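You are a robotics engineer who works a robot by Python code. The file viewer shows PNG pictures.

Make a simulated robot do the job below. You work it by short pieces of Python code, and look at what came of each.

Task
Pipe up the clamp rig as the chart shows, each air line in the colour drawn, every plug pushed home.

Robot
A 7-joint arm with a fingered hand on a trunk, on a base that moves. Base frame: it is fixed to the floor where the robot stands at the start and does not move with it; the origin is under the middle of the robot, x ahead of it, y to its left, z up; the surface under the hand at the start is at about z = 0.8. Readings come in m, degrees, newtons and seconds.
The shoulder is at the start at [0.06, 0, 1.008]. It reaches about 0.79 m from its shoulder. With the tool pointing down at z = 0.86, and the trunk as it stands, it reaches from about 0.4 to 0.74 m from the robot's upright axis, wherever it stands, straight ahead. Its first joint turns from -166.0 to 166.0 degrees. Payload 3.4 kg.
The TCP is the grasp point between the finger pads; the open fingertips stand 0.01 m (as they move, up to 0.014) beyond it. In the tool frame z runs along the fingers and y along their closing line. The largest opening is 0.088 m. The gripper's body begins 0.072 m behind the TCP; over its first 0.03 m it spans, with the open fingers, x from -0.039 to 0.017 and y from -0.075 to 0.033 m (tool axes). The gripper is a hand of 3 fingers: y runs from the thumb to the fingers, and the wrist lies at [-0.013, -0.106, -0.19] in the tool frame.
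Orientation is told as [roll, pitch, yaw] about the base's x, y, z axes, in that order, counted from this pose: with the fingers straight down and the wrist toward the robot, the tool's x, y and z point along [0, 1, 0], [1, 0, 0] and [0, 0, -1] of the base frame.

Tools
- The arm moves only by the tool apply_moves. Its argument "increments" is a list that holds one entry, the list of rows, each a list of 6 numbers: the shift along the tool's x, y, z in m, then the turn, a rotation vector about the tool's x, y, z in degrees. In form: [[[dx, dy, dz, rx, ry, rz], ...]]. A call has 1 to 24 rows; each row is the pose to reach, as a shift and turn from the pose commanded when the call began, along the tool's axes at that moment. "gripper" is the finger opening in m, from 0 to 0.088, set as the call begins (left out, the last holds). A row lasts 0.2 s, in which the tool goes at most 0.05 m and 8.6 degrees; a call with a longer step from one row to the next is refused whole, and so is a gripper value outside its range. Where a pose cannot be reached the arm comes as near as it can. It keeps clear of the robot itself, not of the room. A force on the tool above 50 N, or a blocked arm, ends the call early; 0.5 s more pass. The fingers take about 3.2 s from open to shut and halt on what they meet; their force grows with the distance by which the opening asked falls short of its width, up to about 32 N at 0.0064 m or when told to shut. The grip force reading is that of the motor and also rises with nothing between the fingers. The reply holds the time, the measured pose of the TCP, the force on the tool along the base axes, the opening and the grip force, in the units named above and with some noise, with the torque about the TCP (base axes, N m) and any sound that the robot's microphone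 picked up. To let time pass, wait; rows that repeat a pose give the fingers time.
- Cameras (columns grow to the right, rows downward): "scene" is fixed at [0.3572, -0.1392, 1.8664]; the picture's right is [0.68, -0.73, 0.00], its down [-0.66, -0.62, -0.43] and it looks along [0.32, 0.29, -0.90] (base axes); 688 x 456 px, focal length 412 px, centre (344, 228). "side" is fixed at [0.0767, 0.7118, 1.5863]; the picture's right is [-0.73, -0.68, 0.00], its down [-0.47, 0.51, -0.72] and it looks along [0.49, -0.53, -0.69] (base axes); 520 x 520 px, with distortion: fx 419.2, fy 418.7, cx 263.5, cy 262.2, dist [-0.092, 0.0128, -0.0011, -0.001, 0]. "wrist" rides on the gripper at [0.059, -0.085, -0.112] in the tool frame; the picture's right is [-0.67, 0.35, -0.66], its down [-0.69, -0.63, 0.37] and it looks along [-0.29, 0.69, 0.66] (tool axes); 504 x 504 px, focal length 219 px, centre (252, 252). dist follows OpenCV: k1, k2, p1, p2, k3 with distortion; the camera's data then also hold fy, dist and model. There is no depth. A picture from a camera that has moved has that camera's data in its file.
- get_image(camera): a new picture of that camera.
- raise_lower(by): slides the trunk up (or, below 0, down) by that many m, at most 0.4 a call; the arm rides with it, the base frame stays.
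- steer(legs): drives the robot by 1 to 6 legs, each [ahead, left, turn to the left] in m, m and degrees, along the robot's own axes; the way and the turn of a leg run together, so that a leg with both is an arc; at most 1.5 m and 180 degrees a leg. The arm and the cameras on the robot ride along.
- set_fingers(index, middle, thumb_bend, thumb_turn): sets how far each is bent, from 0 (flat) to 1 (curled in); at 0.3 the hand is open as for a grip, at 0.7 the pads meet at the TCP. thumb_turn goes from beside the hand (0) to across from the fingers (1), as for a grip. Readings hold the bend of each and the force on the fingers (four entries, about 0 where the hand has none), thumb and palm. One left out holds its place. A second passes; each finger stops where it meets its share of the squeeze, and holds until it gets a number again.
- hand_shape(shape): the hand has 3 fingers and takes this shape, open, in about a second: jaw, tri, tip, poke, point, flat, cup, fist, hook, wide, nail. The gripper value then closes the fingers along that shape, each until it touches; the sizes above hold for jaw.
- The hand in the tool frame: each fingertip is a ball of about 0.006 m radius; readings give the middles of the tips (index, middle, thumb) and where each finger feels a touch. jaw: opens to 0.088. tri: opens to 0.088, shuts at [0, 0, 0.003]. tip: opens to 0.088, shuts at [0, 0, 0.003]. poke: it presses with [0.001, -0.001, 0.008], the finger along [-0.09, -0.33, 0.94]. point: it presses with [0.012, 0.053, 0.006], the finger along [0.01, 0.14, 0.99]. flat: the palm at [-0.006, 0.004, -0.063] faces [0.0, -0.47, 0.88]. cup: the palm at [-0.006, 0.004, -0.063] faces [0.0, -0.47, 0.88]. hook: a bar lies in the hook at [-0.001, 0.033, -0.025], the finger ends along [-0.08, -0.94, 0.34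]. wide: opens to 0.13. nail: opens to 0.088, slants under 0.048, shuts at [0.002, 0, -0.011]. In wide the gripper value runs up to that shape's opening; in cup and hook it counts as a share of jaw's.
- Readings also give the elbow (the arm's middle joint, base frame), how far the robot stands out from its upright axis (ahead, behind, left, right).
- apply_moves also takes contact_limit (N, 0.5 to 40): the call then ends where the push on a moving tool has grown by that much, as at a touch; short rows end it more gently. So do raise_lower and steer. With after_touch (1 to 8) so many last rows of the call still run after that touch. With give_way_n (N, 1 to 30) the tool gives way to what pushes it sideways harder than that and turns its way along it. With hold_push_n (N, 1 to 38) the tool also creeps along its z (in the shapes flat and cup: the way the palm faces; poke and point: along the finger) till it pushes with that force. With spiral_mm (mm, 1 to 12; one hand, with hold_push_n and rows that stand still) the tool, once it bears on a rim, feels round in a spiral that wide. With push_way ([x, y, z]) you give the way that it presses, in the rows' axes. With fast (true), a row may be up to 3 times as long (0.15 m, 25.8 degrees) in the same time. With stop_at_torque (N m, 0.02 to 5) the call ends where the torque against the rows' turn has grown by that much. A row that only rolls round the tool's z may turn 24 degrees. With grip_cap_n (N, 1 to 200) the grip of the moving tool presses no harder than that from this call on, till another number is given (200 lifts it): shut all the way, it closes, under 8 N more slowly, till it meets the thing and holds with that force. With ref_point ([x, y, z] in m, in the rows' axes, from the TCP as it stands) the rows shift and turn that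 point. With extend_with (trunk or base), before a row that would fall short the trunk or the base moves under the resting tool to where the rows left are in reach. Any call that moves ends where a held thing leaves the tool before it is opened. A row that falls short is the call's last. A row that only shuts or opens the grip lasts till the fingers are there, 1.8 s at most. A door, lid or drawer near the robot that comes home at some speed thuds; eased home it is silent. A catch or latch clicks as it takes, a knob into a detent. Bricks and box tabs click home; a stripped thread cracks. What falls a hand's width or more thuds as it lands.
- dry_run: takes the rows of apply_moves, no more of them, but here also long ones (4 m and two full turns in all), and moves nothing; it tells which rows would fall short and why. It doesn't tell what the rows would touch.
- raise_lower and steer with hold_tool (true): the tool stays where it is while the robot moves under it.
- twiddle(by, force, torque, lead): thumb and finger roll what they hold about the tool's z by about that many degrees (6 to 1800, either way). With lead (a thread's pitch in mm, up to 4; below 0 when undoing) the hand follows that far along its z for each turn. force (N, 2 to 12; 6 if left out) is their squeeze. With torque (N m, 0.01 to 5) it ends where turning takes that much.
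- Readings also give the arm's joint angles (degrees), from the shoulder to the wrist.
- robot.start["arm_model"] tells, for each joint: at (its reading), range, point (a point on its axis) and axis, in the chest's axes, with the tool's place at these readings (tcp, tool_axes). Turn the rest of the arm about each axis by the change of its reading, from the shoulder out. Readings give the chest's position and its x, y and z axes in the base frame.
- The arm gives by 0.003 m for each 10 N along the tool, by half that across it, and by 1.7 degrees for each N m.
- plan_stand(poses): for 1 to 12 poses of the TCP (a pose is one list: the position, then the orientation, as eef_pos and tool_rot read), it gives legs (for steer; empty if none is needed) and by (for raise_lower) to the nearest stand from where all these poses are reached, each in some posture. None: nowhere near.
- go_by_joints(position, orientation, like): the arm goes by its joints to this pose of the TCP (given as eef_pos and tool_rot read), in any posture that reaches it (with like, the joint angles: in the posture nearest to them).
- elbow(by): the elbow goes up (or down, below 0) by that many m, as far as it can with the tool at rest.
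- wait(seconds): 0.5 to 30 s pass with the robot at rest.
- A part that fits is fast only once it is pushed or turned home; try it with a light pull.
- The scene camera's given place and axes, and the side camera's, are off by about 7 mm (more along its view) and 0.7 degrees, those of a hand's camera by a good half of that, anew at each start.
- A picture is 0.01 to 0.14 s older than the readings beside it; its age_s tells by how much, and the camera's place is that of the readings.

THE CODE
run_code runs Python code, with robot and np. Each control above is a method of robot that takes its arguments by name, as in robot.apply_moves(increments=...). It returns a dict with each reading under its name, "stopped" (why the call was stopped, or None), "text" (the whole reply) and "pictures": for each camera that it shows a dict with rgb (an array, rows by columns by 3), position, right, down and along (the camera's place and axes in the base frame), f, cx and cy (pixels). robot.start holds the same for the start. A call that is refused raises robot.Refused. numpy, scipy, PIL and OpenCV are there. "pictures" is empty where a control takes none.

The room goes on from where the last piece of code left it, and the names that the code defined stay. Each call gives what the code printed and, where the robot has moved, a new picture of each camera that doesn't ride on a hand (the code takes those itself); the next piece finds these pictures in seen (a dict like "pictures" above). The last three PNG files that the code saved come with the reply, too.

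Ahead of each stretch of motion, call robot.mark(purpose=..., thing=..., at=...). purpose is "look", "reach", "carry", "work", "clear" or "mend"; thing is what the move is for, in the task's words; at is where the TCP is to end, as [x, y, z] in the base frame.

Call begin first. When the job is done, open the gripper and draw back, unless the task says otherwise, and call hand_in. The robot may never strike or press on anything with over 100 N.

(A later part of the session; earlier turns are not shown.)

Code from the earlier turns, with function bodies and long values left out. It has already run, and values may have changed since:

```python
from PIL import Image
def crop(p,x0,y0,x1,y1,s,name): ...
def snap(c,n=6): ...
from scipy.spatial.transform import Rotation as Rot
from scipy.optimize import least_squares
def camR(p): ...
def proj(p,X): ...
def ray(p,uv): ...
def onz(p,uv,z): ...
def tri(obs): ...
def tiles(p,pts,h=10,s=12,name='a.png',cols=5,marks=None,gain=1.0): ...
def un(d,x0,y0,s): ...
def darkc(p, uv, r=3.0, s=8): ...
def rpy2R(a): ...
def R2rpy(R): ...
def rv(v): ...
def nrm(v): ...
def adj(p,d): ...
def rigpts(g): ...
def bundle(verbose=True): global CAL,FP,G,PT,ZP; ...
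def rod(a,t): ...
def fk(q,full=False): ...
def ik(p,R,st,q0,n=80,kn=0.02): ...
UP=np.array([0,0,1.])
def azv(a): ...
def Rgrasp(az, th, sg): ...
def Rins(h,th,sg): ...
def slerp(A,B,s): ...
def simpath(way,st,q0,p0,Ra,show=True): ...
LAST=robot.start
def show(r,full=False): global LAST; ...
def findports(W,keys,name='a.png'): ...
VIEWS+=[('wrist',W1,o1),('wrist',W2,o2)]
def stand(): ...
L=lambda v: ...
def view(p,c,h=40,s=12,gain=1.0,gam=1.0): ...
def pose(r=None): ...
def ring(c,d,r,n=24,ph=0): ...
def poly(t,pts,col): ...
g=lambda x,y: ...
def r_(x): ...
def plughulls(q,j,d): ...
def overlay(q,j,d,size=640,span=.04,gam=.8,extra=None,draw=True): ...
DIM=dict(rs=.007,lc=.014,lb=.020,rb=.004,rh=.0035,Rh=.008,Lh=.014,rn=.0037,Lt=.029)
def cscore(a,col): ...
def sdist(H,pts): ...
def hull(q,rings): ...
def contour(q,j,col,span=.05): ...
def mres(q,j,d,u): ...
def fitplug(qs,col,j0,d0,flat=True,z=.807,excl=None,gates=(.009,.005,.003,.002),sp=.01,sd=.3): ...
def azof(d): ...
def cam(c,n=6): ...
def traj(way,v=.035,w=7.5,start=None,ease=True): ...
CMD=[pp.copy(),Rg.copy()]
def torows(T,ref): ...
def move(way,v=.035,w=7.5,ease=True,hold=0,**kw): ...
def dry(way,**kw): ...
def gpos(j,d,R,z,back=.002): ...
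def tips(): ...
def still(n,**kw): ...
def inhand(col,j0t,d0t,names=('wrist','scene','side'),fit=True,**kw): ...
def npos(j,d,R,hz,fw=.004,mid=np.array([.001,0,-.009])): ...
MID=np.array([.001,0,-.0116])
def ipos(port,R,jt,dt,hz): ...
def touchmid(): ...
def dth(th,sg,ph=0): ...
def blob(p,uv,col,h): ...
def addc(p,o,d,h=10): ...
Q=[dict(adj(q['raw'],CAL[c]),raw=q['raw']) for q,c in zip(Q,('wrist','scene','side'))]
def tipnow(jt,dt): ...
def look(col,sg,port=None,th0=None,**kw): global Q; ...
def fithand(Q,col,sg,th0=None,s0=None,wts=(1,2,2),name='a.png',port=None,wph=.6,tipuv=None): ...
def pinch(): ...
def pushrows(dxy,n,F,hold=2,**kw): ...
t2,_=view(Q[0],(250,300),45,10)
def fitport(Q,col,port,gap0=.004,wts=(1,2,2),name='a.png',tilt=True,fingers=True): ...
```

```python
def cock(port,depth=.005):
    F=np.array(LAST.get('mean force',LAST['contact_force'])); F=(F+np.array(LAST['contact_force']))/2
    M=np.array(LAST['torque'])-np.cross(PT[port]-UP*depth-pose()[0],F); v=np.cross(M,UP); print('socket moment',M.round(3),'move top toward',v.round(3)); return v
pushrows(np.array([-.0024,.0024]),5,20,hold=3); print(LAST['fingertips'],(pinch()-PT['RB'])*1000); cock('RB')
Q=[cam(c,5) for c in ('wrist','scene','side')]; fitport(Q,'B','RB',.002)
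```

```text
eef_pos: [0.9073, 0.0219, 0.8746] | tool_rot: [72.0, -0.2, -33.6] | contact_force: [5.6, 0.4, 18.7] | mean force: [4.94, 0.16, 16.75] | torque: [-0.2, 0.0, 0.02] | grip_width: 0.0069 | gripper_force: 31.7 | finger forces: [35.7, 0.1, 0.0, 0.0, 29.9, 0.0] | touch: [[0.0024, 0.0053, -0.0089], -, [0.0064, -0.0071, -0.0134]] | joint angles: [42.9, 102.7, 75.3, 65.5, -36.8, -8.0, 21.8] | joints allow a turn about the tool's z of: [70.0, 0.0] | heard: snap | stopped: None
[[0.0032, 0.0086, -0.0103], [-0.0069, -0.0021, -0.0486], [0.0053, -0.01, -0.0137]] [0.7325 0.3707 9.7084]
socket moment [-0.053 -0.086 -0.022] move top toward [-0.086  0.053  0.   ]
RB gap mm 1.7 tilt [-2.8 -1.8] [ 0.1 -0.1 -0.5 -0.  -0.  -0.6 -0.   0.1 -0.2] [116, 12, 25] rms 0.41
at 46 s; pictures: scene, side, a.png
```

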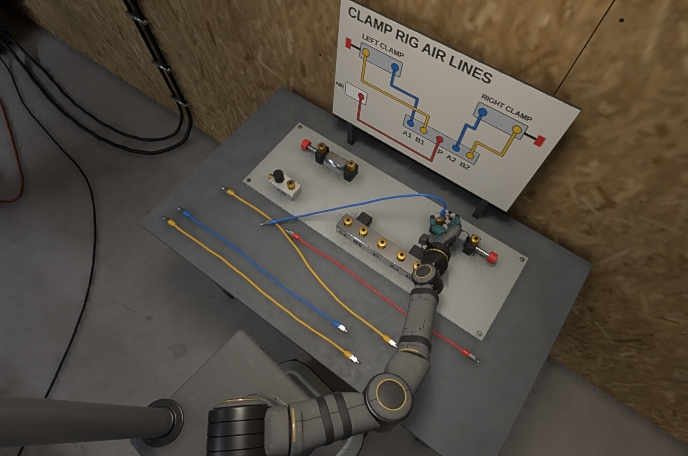

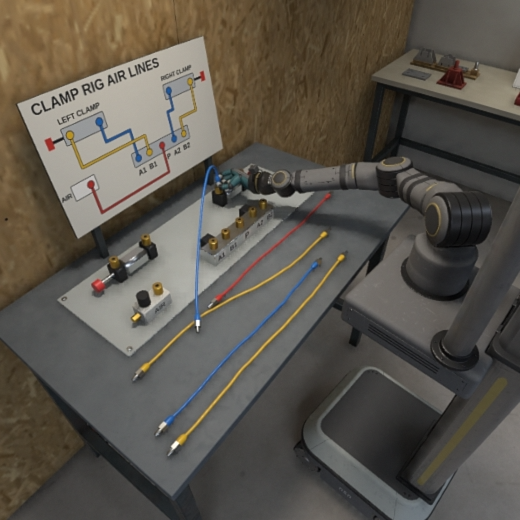

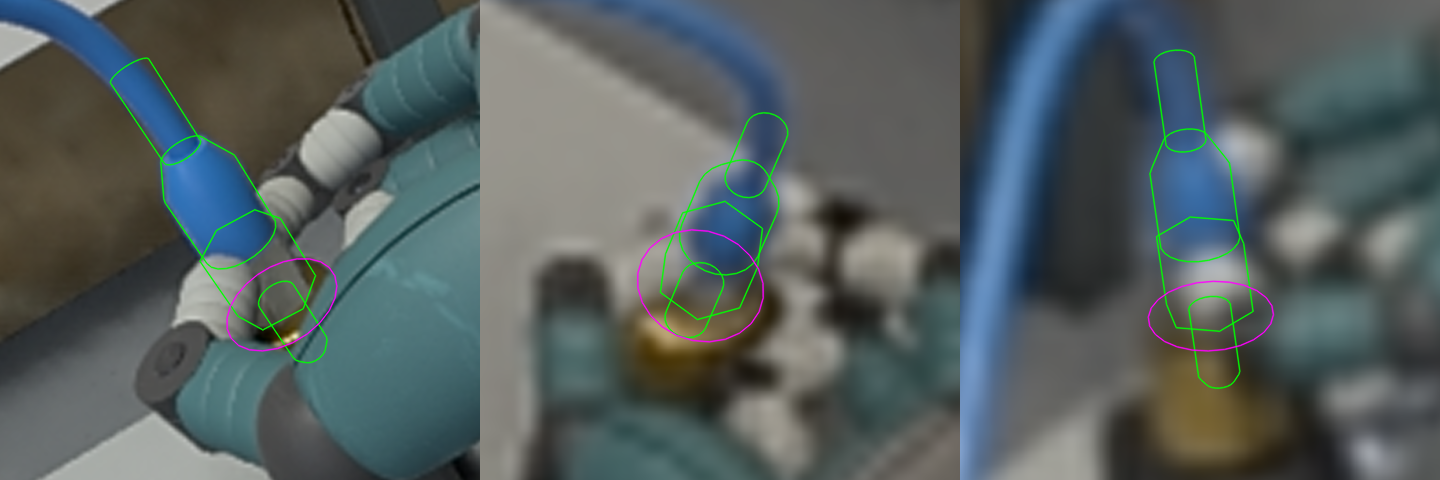

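```python
def tug(F=6,n=6):
    R=pose()[1]; z0=pinch()[2]
    r=show(robot.apply_moves(increments=[[[0.]*6]*n],hold_push_n=F,push_way=L(R.T@UP))); CMD[:]=pose(); print('pinch rose mm',(pinch()[2]-z0)*1000); return r
tug()
Q=[cam(c,5) for c in ('wrist','scene','side')]; fitport(Q,'B','RB',.002)
# the free end
jf=onz(Q[2],(197.5,321),.807); df=nrm(onz(Q[2],(197.5,331),.807)-jf)
jf,df=fitplug(Q[1:],'B',jf,df,flat=False)
Image.fromarray(np.hstack([overlay(q,jf,df,640,span=.1) for q in Q[1:]])).save('b.png')
```

```text
eef_pos: [0.9052, 0.0224, 0.8805] | tool_rot: [72.1, 0.4, -33.3] | contact_force: [-0.6, -2.1, -9.5] | mean force: [1.47, -1.51, -2.59] | torque: [0.11, -0.06, -0.01] | grip_width: 0.005 | gripper_force: 31.9 | finger forces: [29.6, 0.0, 0.0, 0.0, 30.3, 0.1] | touch: [[0.0017, 0.0069, -0.0102], -, [0.0027, -0.0072, -0.0117]] | joint angles: [43.6, 100.3, 73.4, 67.5, -34.3, -8.7, 22.3] | joints allow a turn about the tool's z of: [80.0, -10.0] | stopped: None
pinch rose mm 3.0133082783916354
RB gap mm 3.1 tilt [-0.1 -5.4] [ 0.1 -0.1 -0.6  0.  -0.  -0.5 -0.   0.1 -0.3] [112, 13, 27] rms 0.46
fit [0.592  0.3667 0.8139] az 146.4 el 10.7 n [32, 28] rms 0.46
at 47 s; pictures: scene, side, a.png, b.png
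```

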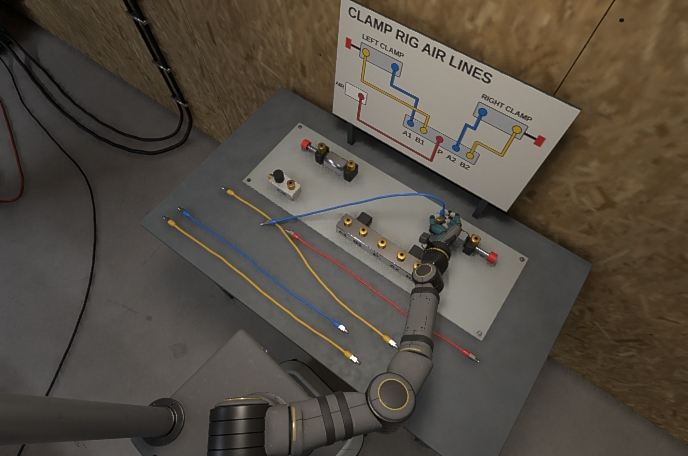

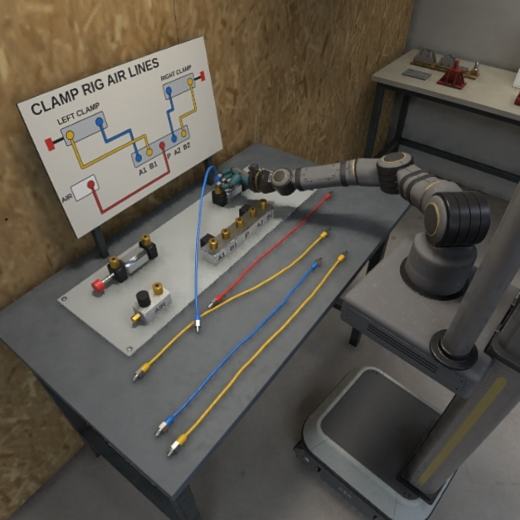

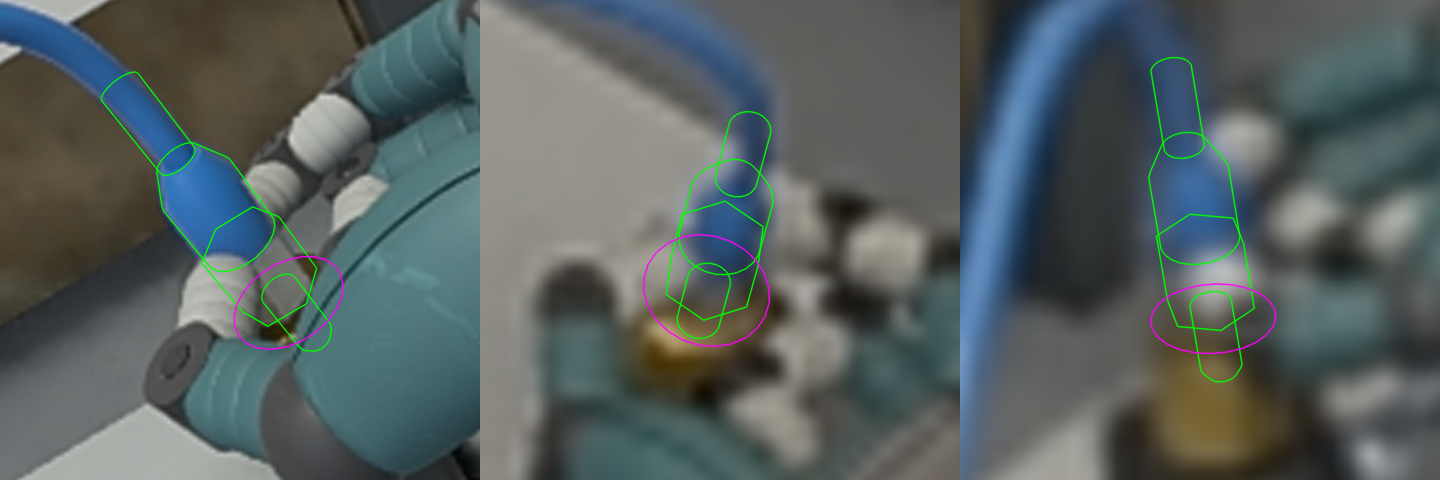

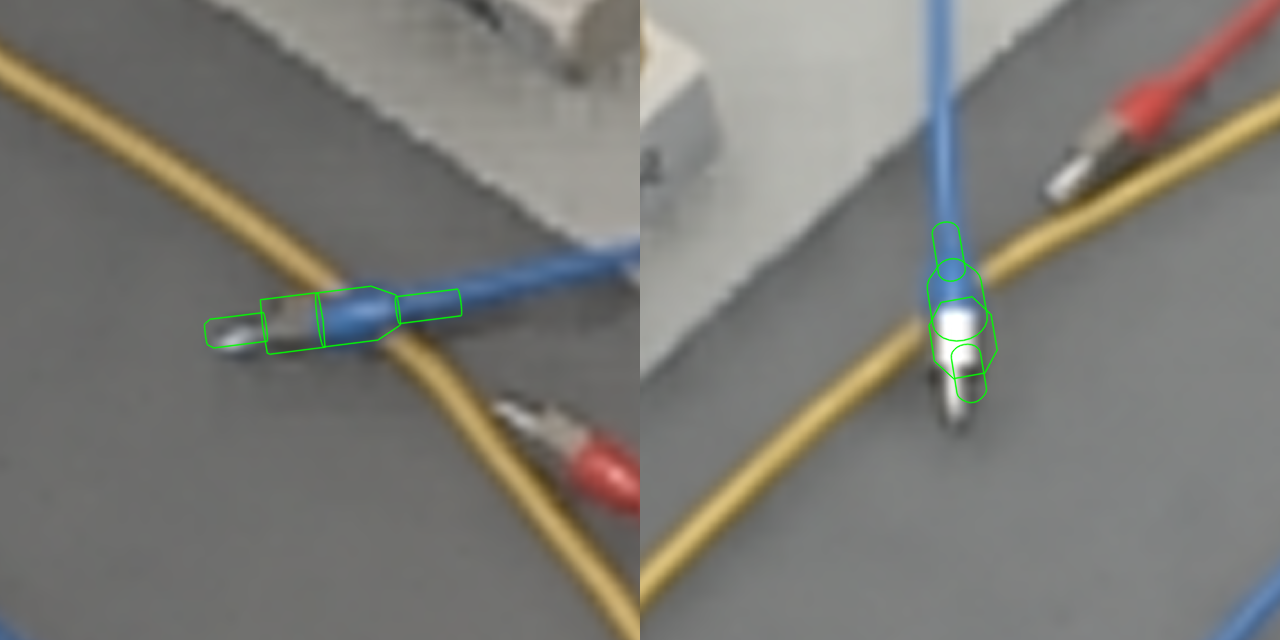

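```python
def tileuv(q,j,xy,size=640,span=.1):
    c=proj(q,j); h=min(120,max(np.linalg.norm(proj(q,ring(j,nrm(j-q['position']),span*.8))-c,axis=1).max(),14)); return c+(np.array(xy)-size/2)/(size/2/h)
T_=lambda a,b:tri([(Q[1],tileuv(Q[1],jf,a)),(Q[2],tileuv(Q[2],jf,(b[0]-640,b[1])))])
t=T_((208,345),(957,428)); b=T_((398,306),(951,270)); print(t,b)
df=nrm(t[0]-b[0]); jf2=b[0]+df*.02; print(jf2,azof(df),np.degrees(np.arcsin(df[2])))
print('yellow',[onz(Q[1],tileuv(Q[1],jf,a),.8035) for a in [(200,190),(310,278),(410,355),(500,470)]])
Rg=Rgrasp(azof(df),12,1); p0,Ra=CMD
ph=npos(jf2,df,Rg,.06,mid=MID)
way1=[(p0-azv(57)*.04+UP*.02,Ra),((.80,-.04,.98),slerp(Ra,Rg,.3)),((.64,.12,.98),slerp(Ra,Rg,.75)),(ph+[0,-.04,.04],Rg),(ph,Rg)]
Ri=Rins(0,30,1)
way2=[(ph-UP*.045,Rg),(ph+[0,-.02,.02],Rg),((.65,.17,.94),slerp(Rg,Ri,.5)),(PT['A2']+[0,0,.05],Ri),(PT['A2']+[0.01,0,.005],Ri)]
dry(way1); dry(way1+way2)
simpath([(str(i),p,R) for i,(p,R) in enumerate(way1+way2)],stand(),LAST['joint angles'],*pose());
```

```text
(array([0.5701, 0.3867, 0.807 ]), [array([ 0.1, -0.4]), array([0.3, 0.2])]) (array([0.6087, 0.3561, 0.8107]), [array([-0. ,  0.2]), array([-0.1, -0.1])])
[0.593  0.3685 0.8092] 141.58038711915378 -4.251565379899925
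yellow [array([0.5989, 0.423 , 0.8035]), array([0.6008, 0.3826, 0.8035]), array([0.6032, 0.3472, 0.8035]), array([0.5963, 0.3065, 0.8035])]
24 every row is in reach
fingertips at the last pose, as now bent (base frame): [[0.595, 0.379, 0.858], [0.601, 0.36, 0.895], [0.583, 0.364, 0.86]]
40 every row is in reach
fingertips at the last pose, as now bent (base frame): [[0.748, 0.032, 0.878], [0.719, 0.021, 0.905], [0.747, 0.013, 0.879]]
0      [ 52  96  71  77 -34  -9  24] err 0.0000 end 0.0000 step 5
1      [ 70  86  82  89 -34  20   4] err 0.0000 end 0.0000 step 5
2      [ 68  55  81 120 -26  19  -9] err 0.0000 end 0.0000 step 5
3      [ -1  43  42 104 -21  10  -2] err 0.0000 end 0.0000 step 10
4      [-14  50  33  96 -20   7   1] err 0.0000 end 0.0000 step 7
5      [-16  57  30  93 -20   2  -1] err 0.0000 end 0.0000 step 3
6      [ -8  46  36 100 -17   8  -3] err 0.0000 end 0.0000 step 4
7      [ 36  29  58 124 -39  -4 -29] err 0.0000 end 0.0000 step 9
8      [ 38  41  31 114 -74 -36 -49] err 0.0000 end 0.0000 step 6
9      [ 32  49  25 109 -71 -39 -54] err 0.0000 end 0.0000 step 4
at 47 s; pictures: scene, side
```

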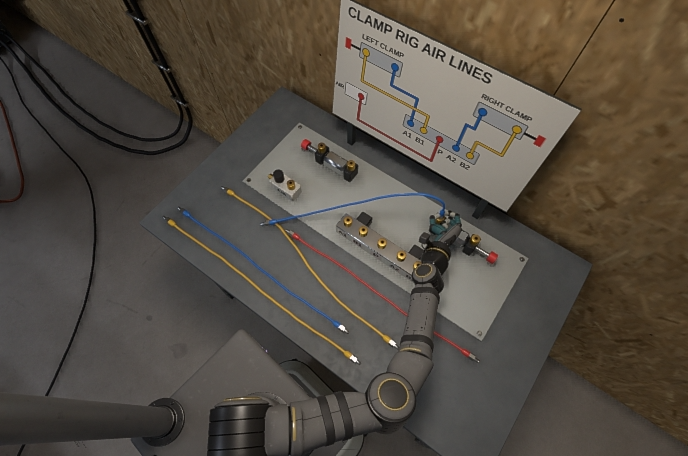

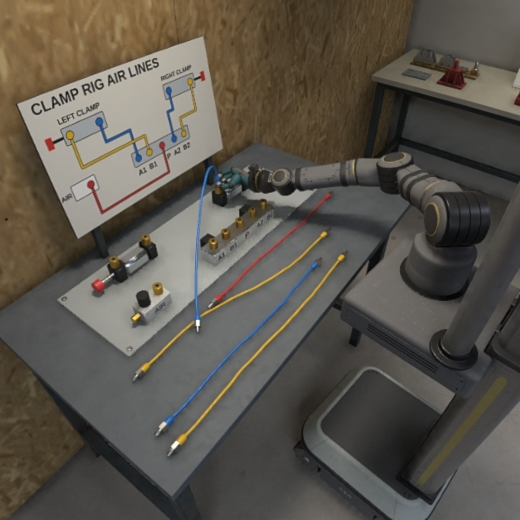

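```python
def move(way,v=.035,w=7.5,ease=True,hold=0,pre=0,sync=False,**kw):
    T=[tuple(CMD)]*pre+traj(way,v,w,tuple(CMD),ease); T+=[T[-1]]*hold; k=int(np.ceil(len(T)/24)); m=int(np.ceil(len(T)/k))
    for i in range(0,len(T),m):
        r=robot.apply_moves(increments=[torows(T[i:i+m],CMD)],**kw); show(r); CMD[:]=T[i:i+m][-1]
        if r['stopped']: CMD[:]=pose(); break
    p,R=pose(); print('rows',len(T),'off cmd mm',((p-CMD[0])*1000).round(1),'deg',np.degrees(Rot.from_matrix(R@CMD[1].T).as_rotvec()).round(1))
    if sync: CMD[:]=pose()
    return r
Rg=Rgrasp(azof(df),22,1); p0,Ra=CMD; ph=npos(jf2,df,Rg,.05,mid=MID)
robot.mark(purpose='clear',thing='blue plug in the right clamp',at=L(p0-azv(57)*.04+UP*.02))
r=move([(p0-azv(57)*.04+UP*.02,Ra)],pre=1,v=.02,gripper=.026)
if not r['stopped']:
    robot.mark(purpose='reach',thing='free plug of the blue air line',at=L(npos(jf2,df,Rg,.008,mid=MID)))
    move([((.80,-.03,.965),slerp(Ra,Rg,.2)),((.64,.12,.95),slerp(Ra,Rg,.65)),(ph+[0,-.04,.04],slerp(Ra,Rg,.97)),(ph,Rg)],sync=True)
Q=[cam(c,5) for c in ('wrist','scene','side')]
j,d=fitplug(Q,'B',jf2,df,flat=False)
Image.fromarray(np.hstack([overlay(q,j,d,560,span=.07) for q in Q])).save('a.png'); crop(Q[0],0,0,504,504,2,'b.png'); print(LAST['fingertips'])
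```

```text
eef_pos: [0.8842, -0.0107, 0.9024] | tool_rot: [71.8, 0.3, -33.4] | contact_force: [0.1, 0.3, -0.1] | torque: [0.01, -0.03, -0.04] | grip_width: 0.0267 | gripper_force: 0.1 | finger forces: [0.1, 0.0, 0.0, 0.1, 0.1, 0.0] | joint angles: [51.9, 95.6, 71.7, 76.5, -32.5, -8.5, 22.5] | joints allow a turn about the tool's z of: [90.0, -10.0] | stopped: None
rows 6 off cmd mm [0.8 0.4 1.9] deg [-0.3  0.1 -0.1]
eef_pos: [0.5887, 0.3739, 0.8385] | tool_rot: [21.8, 0.3, 51.6] | contact_force: [-0.1, 0.2, 0.5] | torque: [0.01, 0.03, -0.01] | grip_width: 0.0267 | gripper_force: 0.0 | finger forces: [0.1, 0.1, 0.0, 0.1, 0.0, 0.1] | joint angles: [4.9, 69.2, 56.6, 91.7, -56.2, 16.6, 20.9] | joints allow a turn about the tool's z of: [110.0, -70.0] | stopped: None
rows 21 off cmd mm [ 1.5  0.8 -0.4] deg [-0.4  0.   0. ]
Traceback (most recent call last):
  File "code37", line 17, in <module>
    j,d=fitplug(Q,'B',jf2,df,flat=False)
        ~~~~~~~^^^^^^^^^^^^^^^^^^^^^^^^^
  File "code13", line 25, in fitplug
    U=[contour(q,j0,col) for q in qs]
       ~~~~~~~^^^^^^^^^^
  File "code13", line 18, in contour
    u=np.vstack(cs)[::3]; u=u[(u>1).all(1)&(u<len(m)-2).all(1)]
      ~~~~~~~~~^^^^
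ValueError: need at least one array to concatenate
at 56 s; pictures: scene, side
```

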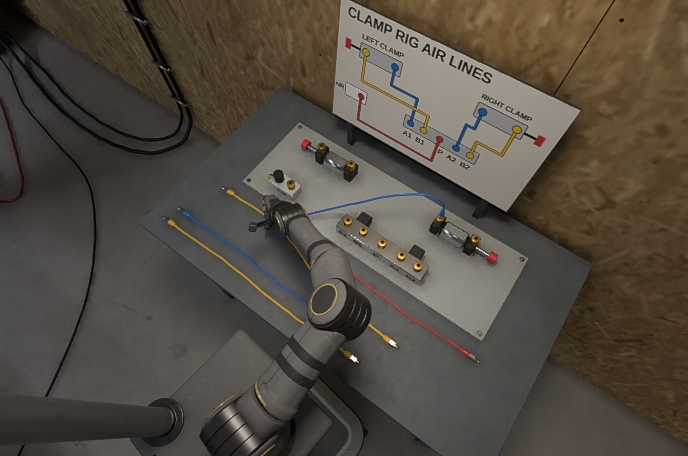

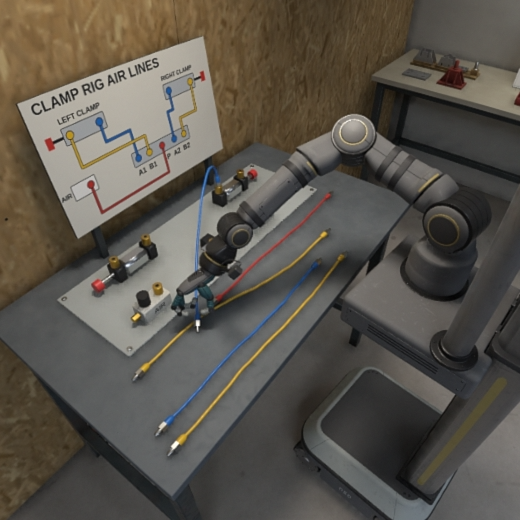

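```python
j,d=fitplug([Q[0],Q[2]],'B',jf2,df,flat=False)
Image.fromarray(np.hstack([overlay(q,j,d,800,span=.06) for q in (Q[0],Q[2])])).save('a.png'); crop(Q[0],0,0,504,504,2,'b.png'); print(LAST['fingertips'])
```

```text
fit [0.5933 0.3662 0.8114] az 144.4 el 16.2 n [25, 26] rms 1.34
[[0.0014, 0.0188, -0.0116], [-0.0068, -0.0031, -0.0401], [0.0019, -0.0193, -0.0115]]
at 56 s; pictures: a.png, b.png
```

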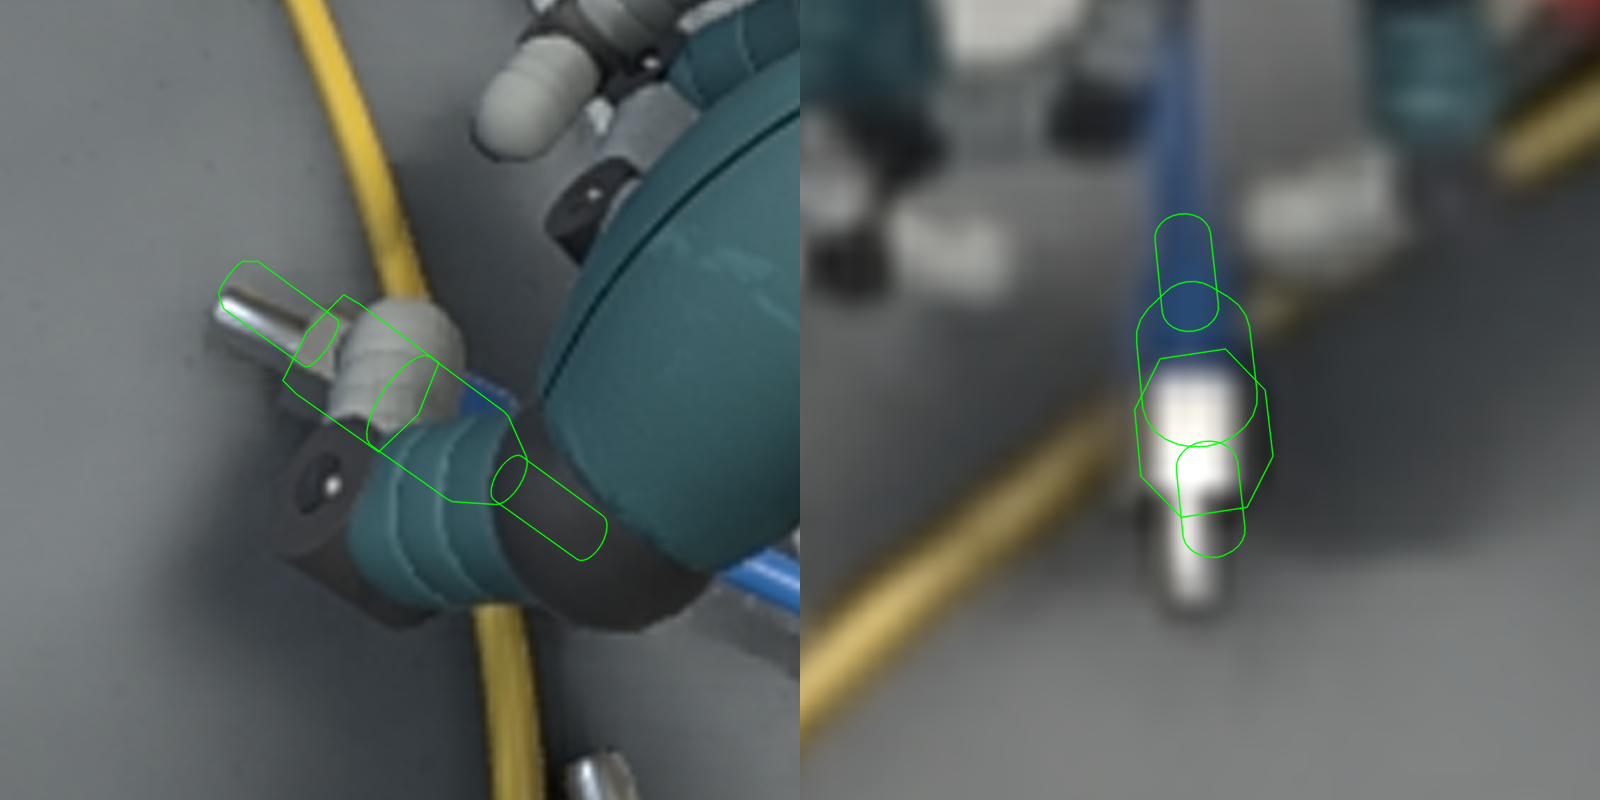

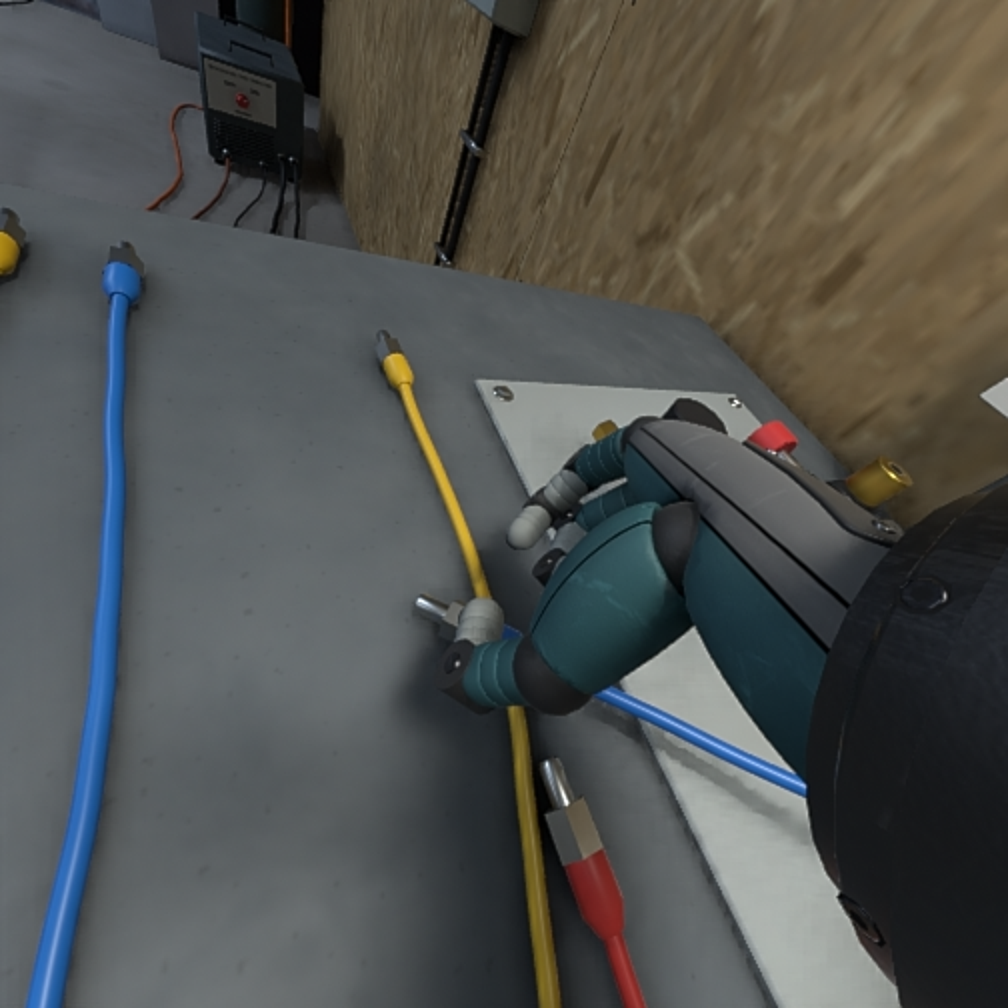

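```python
W=Q[0]['raw']; o5=findports(W,['LY'],None); o5.update(s2=np.array([503,393])/2,s1=np.array([736,402])/2)
tiles(W,o5,10,12,'c.png',3)
ut=tileuv(Q[0],j,(222,308),800,.06); us=tileuv(Q[2],j,(392,595),800,.06)
VIEWS.append(('wrist',W,o5)); bundle()
def requ(Q): return [dict(adj(q['raw'],CAL[c]),raw=q['raw']) for q,c in zip(Q,('wrist','scene','side'))]
Q=requ(Q)
t=tri([(Q[0],ut),(Q[2],us)]); print(t); t=t[0]
def onplane(q,uv,p,n): r=ray(q,uv); return q['position']+r*((p-q['position'])@n)/(r@n)
n=azv(141.6+90)
hs=[onplane(Q[0],np.array(u)/2,t,n) for u in [(603,693),(700,741),(800,787)]]; print(hs)
for u in [(470,555),(482,595),(517,715),(521,770)]: print('yellow',onz(Q[0],np.array(u)/2,.8035))
for el in (-9,-12): pass
d=nrm(azv(141.6)+UP*np.tan(np.radians(-10))); j=t-d*.029; print(j)
Image.fromarray(np.hstack([overlay(q,j,d,800,span=.06) for q in (Q[0],Q[2])])).save('a.png')
```

```text
0 scene 35 rms 0.28 {}
1 side 34 rms 0.19 {}
2 wrist 25 rms 0.15 {}
3 wrist 18 rms 0.15 {}
4 wrist 8 rms 0.05 {}
5 wrist 10 rms 0.21 {}
6 wrist 4 rms 0.11 {}
7 wrist 3 rms 0.15 {}
extra [-0.2558  0.0626 -0.2411  0.1168 -0.4103 -0.4811]
scene [-2.4556  2.538  11.7542] [-0.1518  0.1106  0.2671] sd [2.3836 2.7421 1.397 ]
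side [2.1802 1.3847 6.4893] [ 0.0138  0.1983 -0.3412] sd [2.0932 2.1818 1.8088]
wrist [ 1.8415  0.0763 -1.5049] [-0.1014 -0.4316 -0.5123] sd [0.4373 0.5062 0.7877]
G [ 0.7404  0.082   0.1187  0.8686  0.8728  0.8682  0.8067  0.1098  0.0599  0.1502  0.207   0.106   0.1504 -0.0868  0.0004  0.3079  0.2053 -0.0402  0.4453
 -0.325 ] sd [0.7257 0.3695 1.3454 0.7022] zplug 0.8079367925198951
(array([0.5725, 0.3839, 0.807 ]), [array([ 0.2, -0.1]), array([0.6, 0.4])])
[array([0.6339, 0.3352, 0.8174]), array([0.6642, 0.3111, 0.8229]), array([0.6926, 0.2886, 0.8304])]
yellow [0.6001 0.4053 0.8035]
yellow [0.6012 0.3854 0.8035]
yellow [0.6033 0.3363 0.8035]
yellow [0.5996 0.319  0.8035]
[0.5948 0.3661 0.812 ]
at 56 s; pictures: c.png, a.png
```

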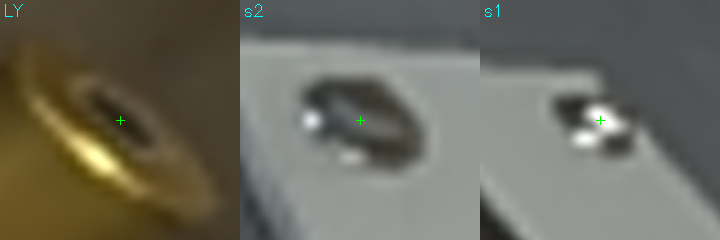

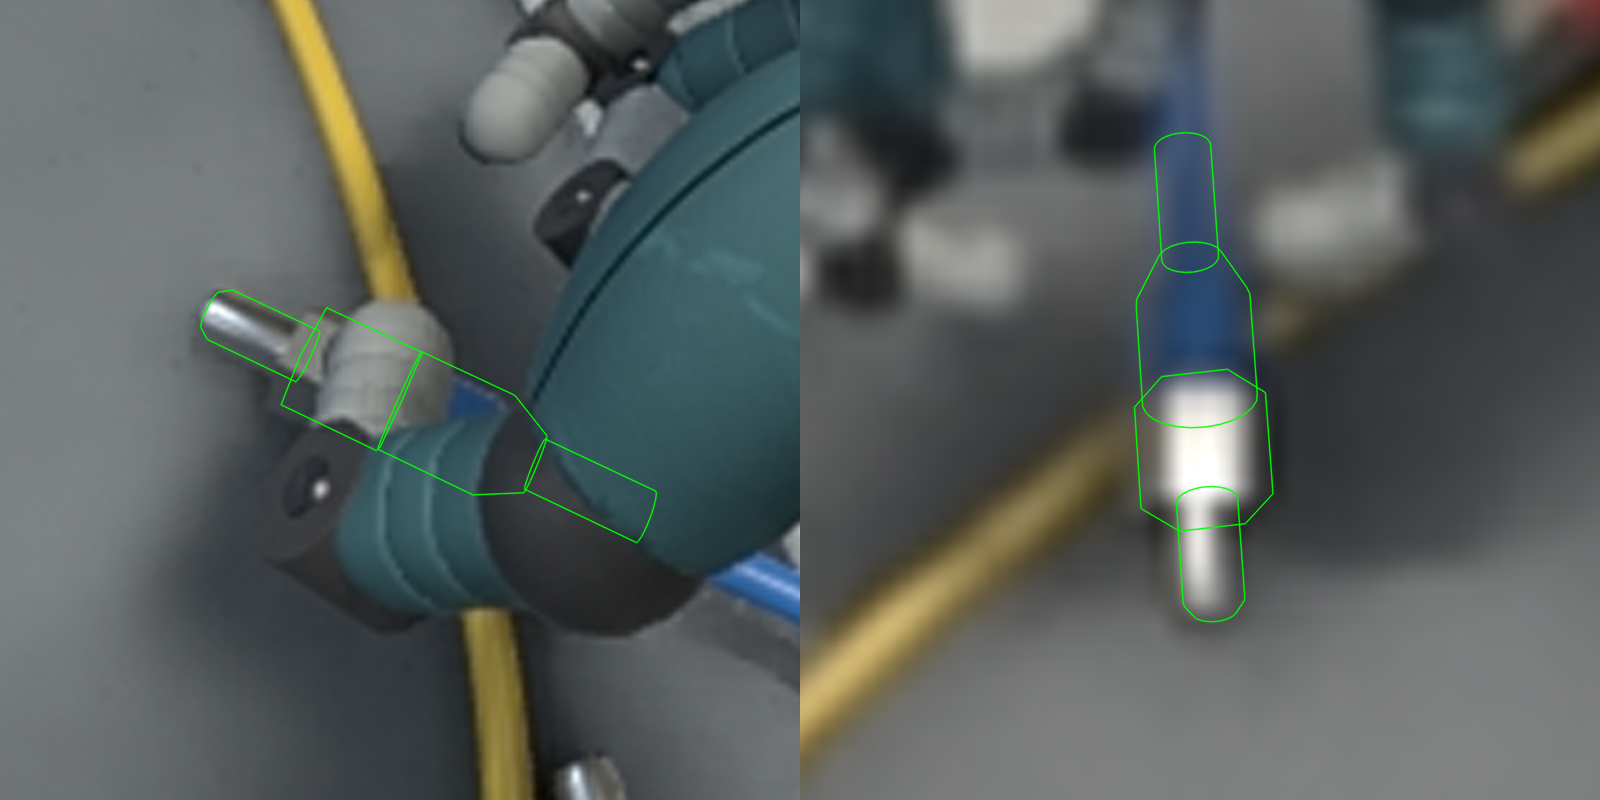

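```python
Rg=Rgrasp(141.6,22,1); Rg=rv(d*np.radians(-5))@Rg; print(Rg[:,1])
MID=np.array([.0017,-.0005,-.0115])
tg=j+d*.005-UP*.0005; pe=tg-Rg@MID
move([(pe+UP*.015,Rg),(pe,Rg)],v=.005,gripper=.022,contact_limit=2.5); print(tips(),tg)
q=cam('wrist'); Image.fromarray(overlay(q,j,d,900,span=.05)).save('a.png')
```

```text
[0.6069 0.7901 0.0858]
eef_pos: [0.5875, 0.3716, 0.805] | tool_rot: [22.1, -4.9, 52.6] | contact_force: [1.0, -0.4, -0.1] | torque: [0.01, 0.01, 0.01] | grip_width: 0.0219 | gripper_force: 0.0 | finger forces: [0.0, 0.0, 0.0, 0.1, 0.1, 0.0] | joint angles: [4.3, 72.4, 51.5, 92.7, -59.4, 6.1, 19.5] | joints allow a turn about the tool's z of: [130.0, -80.0] | stopped in row 10: the force on the tool changed by as much as was asked; the commanded pose now lies on the row's line, as far along as the tool got | stopped: stopped in row 10: the force on the tool changed by as much as was asked; the commanded pose now lies on the row's line, as far along as the tool got
rows 10 off cmd mm [0. 0. 0.] deg [0. 0. 0.]
[[0.5984 0.3835 0.8164]
 [0.6001 0.3539 0.8385]
 [0.5785 0.3553 0.8161]] [0.591  0.3692 0.8106]
at 59 s; pictures: scene, side, a.png
```

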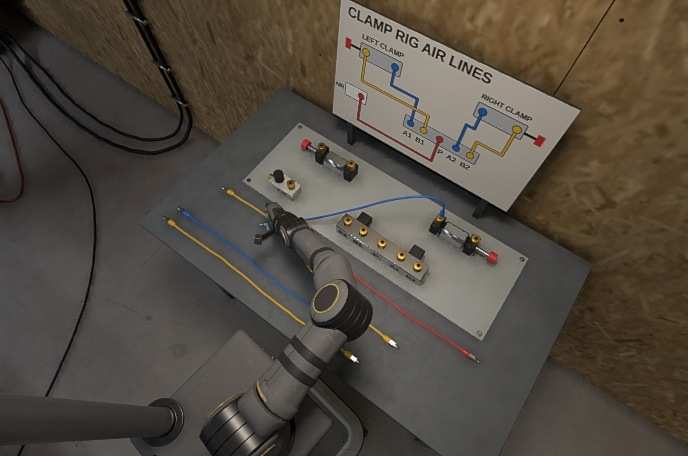

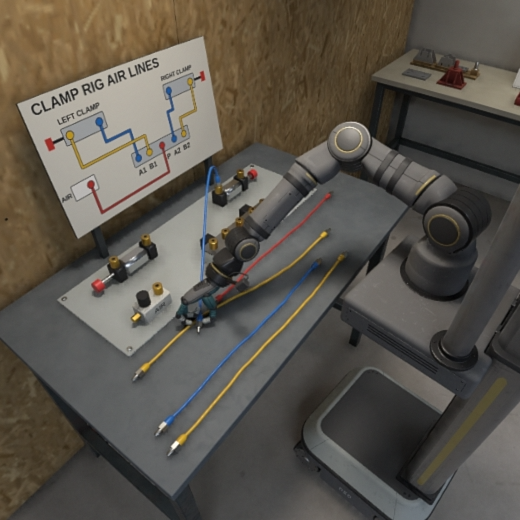

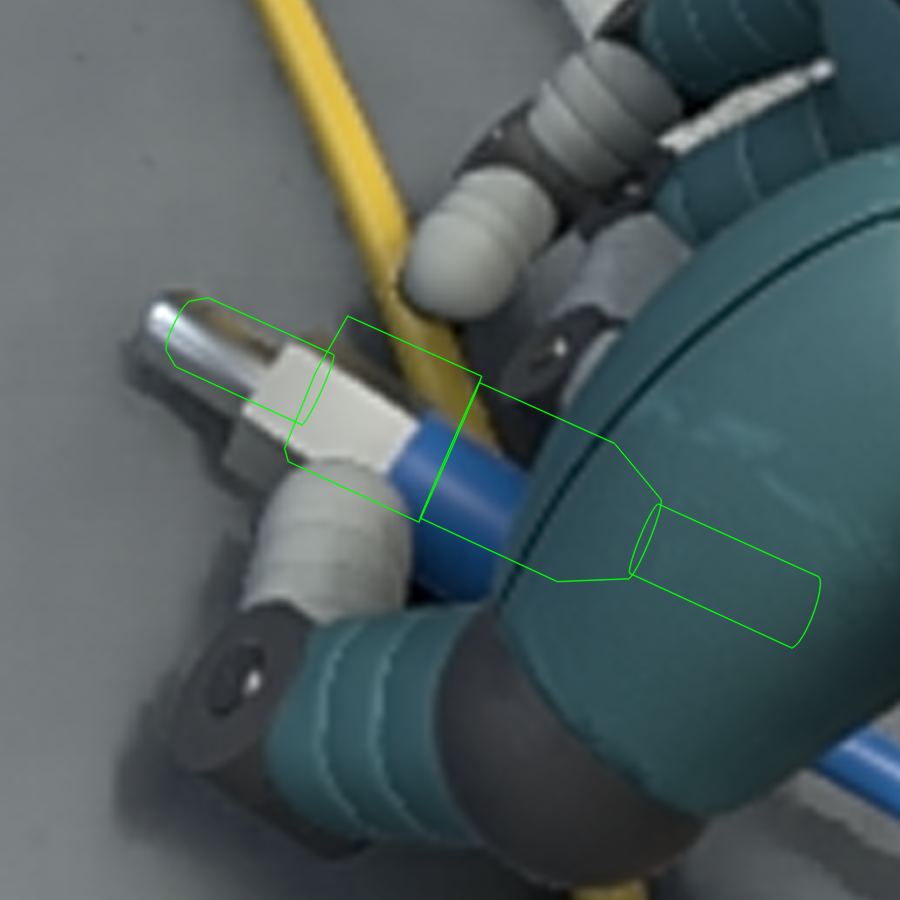

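```python
Q=[cam(c,5) for c in ('wrist','scene','side')]
U_=lambda x,y:tileuv(Q[0],j,(x,y),900,.05)
ut=U_(147,322)
edge_s=np.array([U_(430,405),U_(480,440),U_(525,472),U_(415,572),U_(455,598)])
edge_n=np.array([U_(200,298),U_(280,338),U_(150,362),U_(225,412)])
def r_(x):
    jj=x[:3]; dd=nrm(azv(x[3])+UP*np.tan(np.radians(x[4]))); H=plughulls(Q[0],jj,dd); n=nrm(Q[0]['position']-jj); n=nrm(n-dd*(n@dd))
    c=proj(Q[0],jj+n*.007); ax=nrm(proj(Q[0],jj+dd*.01)-proj(Q[0],jj))
    return np.r_[proj(Q[0],jj+dd*.029)-ut,sdist(H[0],edge_s),sdist(H[3],edge_n),(c-U_(385,475))@ax,((jj+dd*.014)[2]-.8078)/.0005,(x[4]+8)/4]
s=least_squares(r_,np.r_[j,141,-10],x_scale=[.001]*3+[1,1]); print(s.x,s.fun.round(1))
j2=s.x[:3]; d2=nrm(azv(s.x[3])+UP*np.tan(np.radians(s.x[4])))
Image.fromarray(np.hstack([overlay(q,j2,d2,560,span=sp) for q,sp in zip(Q,(.05,.2,.1))])).save('a.png'); crop(Q[0],0,0,504,504,2,'b.png'); print(LAST['fingertips'])
```

```text
[  0.5897   0.3653   0.8098 133.0278  -8.3168] [ 0.2 -1.2  0.6 -0.4 -0.9 -0.3 -0.3  0.5  1.7  0.2  0.4  0.1 -0.1 -0.1]
[[0.0024, 0.017, -0.0098], [-0.0065, -0.0035, -0.0392], [0.0022, -0.0174, -0.0127]]
at 59 s; pictures: a.png, b.png
```

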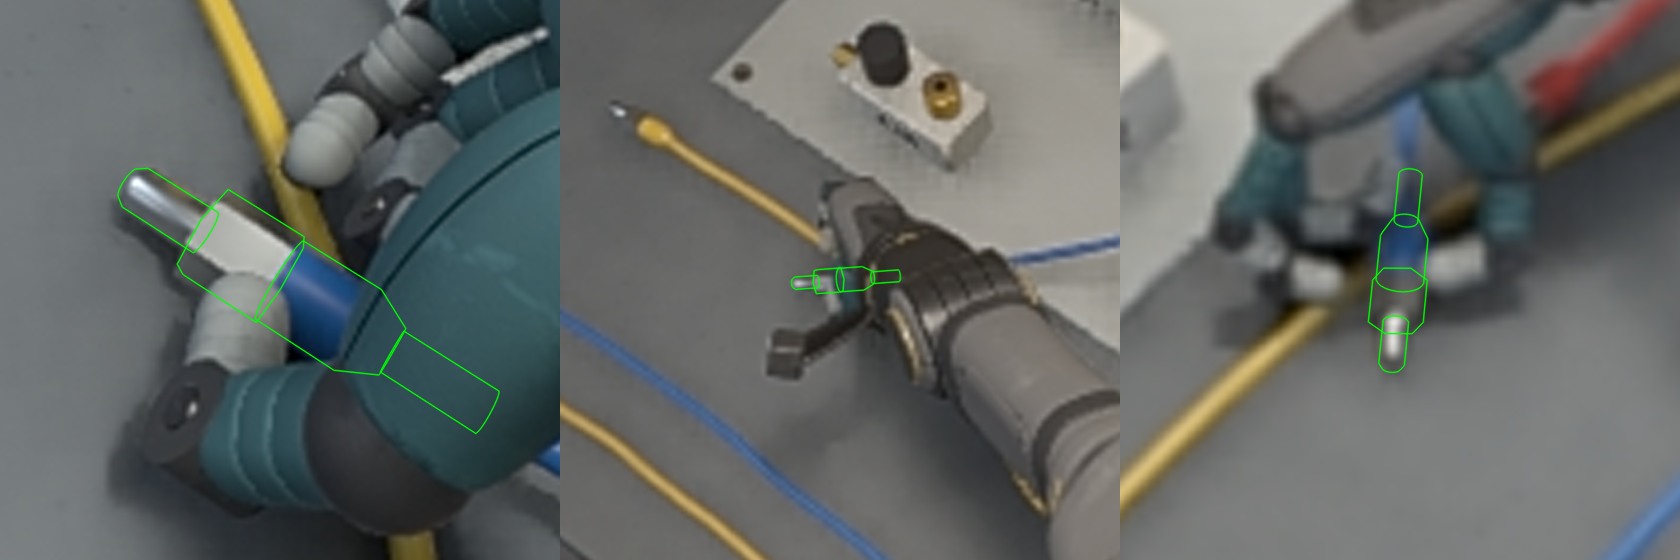

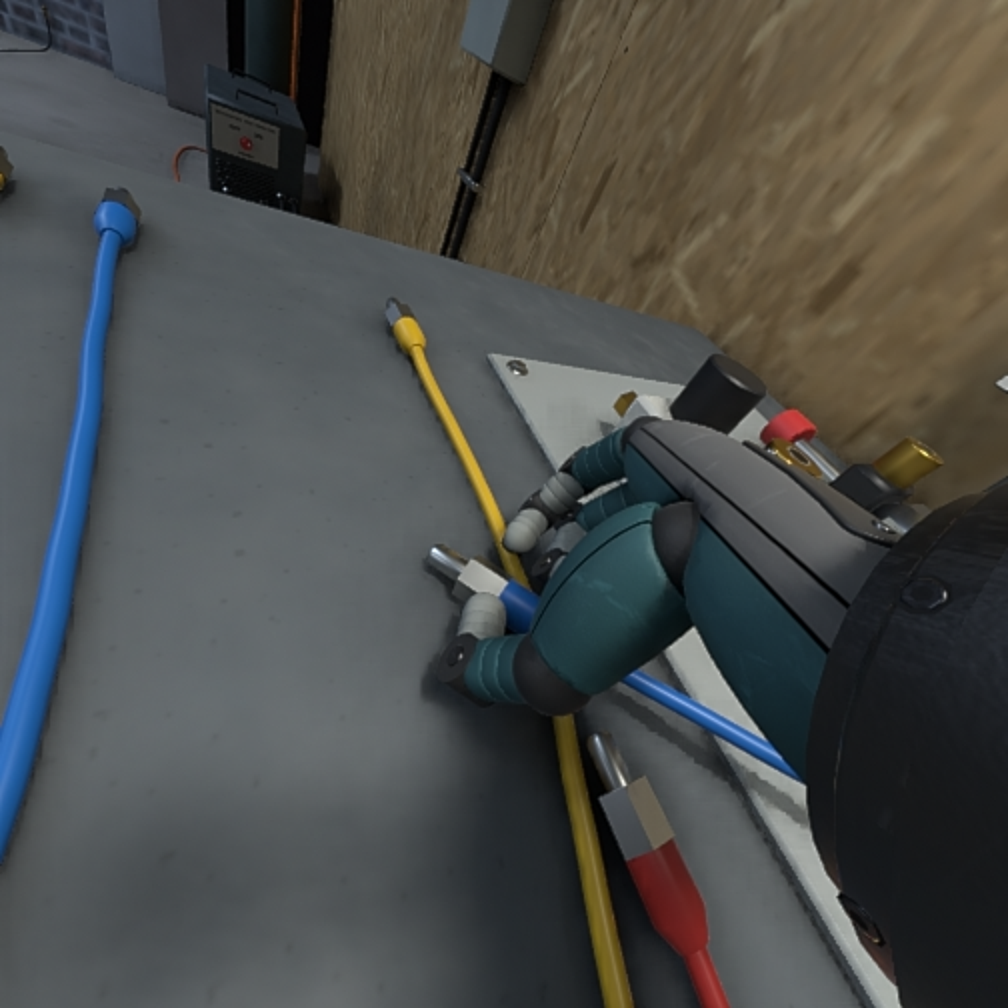

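```python
p,R=pose()
for xx in (0,-.002):
    X=onplane(Q[0],U_(548,358),p+R@[xx,0,0],R[:,0]); print('mid DIP',R.T@(X-p),X)
X=onplane(Q[0],U_(238,690),p+R@[.010,0,0],R[:,0]); print('thumb IP',R.T@(X-p))
X=onplane(Q[0],U_(490,150),p+R@[.008,0,0],R[:,0]); print('index DIP',R.T@(X-p))
print(R.T@(j2-p),R.T@d2)
```

```text
mid DIP [-0.      0.0008 -0.0282] [0.595  0.364  0.8311]
mid DIP [-0.002   0.0037 -0.0252] [0.5976 0.3661 0.8278]
thumb IP [ 0.01   -0.0382 -0.023 ]
index DIP [ 0.008   0.0277 -0.016 ]
[-0.0033 -0.0032 -0.0068] [0.8445 0.1516 0.5136]
at 59 s; pictures: none, as the robot has not moved
```

```python
j,d=j2,nrm(azv(135)+UP*np.tan(np.radians(-8)))
Rg=rv(d*np.radians(-7))@Rgrasp(137,3,1); ft=np.array(LAST['fingertips']); MID=(ft[0]+ft[2])/2
tg=j+d*.003-UP*.0005; pe=tg-Rg@MID
move([(pe+UP*.007,Rg)],v=.005,w=6); 
q=cam('wrist'); Image.fromarray(overlay(q,j,d,700,span=.05)).save('a.png'); print(tips(),tg)
e=pose()[0]-CMD[0]; e[2]=0
move([(pe-e*.7,Rg)],v=.002,ease=False,contact_limit=3); print(tips(),tg)
q=cam('wrist'); Image.fromarray(overlay(q,j,d,700,span=.05)).save('b.png')
```

```text
eef_pos: [0.5918, 0.3667, 0.8049] | tool_rot: [2.5, -6.9, 47.9] | contact_force: [0.0, 0.2, -0.6] | torque: [-0.02, -0.01, 0.02] | grip_width: 0.0219 | gripper_force: 0.0 | finger forces: [0.1, 0.0, 0.1, 0.0, 0.1, 0.1] | joint angles: [-45.2, 48.8, -1.9, 101.6, -23.0, -15.4, 22.0] | joints allow a turn about the tool's z of: [130.0, -20.0] | stopped: None
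rows 6 off cmd mm [ 1.8 -0.7  0.3] deg [-0.2 -0.1 -0.1]
[[0.6009 0.3797 0.8168]
 [0.5924 0.3552 0.8431]
 [0.578  0.3538 0.8155]] [0.5876 0.3674 0.8089]
eef_pos: [0.5913, 0.3672, 0.7981] | tool_rot: [2.5, -6.9, 47.9] | contact_force: [0.4, -1.3, 2.2] | torque: [0.02, -0.04, 0.0] | grip_width: 0.0224 | gripper_force: 0.0 | finger forces: [0.0, 0.0, 0.0, 0.0, 0.0, 0.0] | joint angles: [-46.0, 50.0, -2.7, 101.0, -22.0, -16.1, 21.6] | joints allow a turn about the tool's z of: [130.0, -20.0] | stopped: None
rows 4 off cmd mm [ 2.6 -0.6  0.5] deg [-0.2 -0.1 -0.1]
[[0.6004 0.3802 0.81  ]
 [0.5919 0.3557 0.8363]
 [0.5775 0.3543 0.8087]] [0.5876 0.3674 0.8089]
at 62 s; pictures: scene, side, a.png, b.png
```

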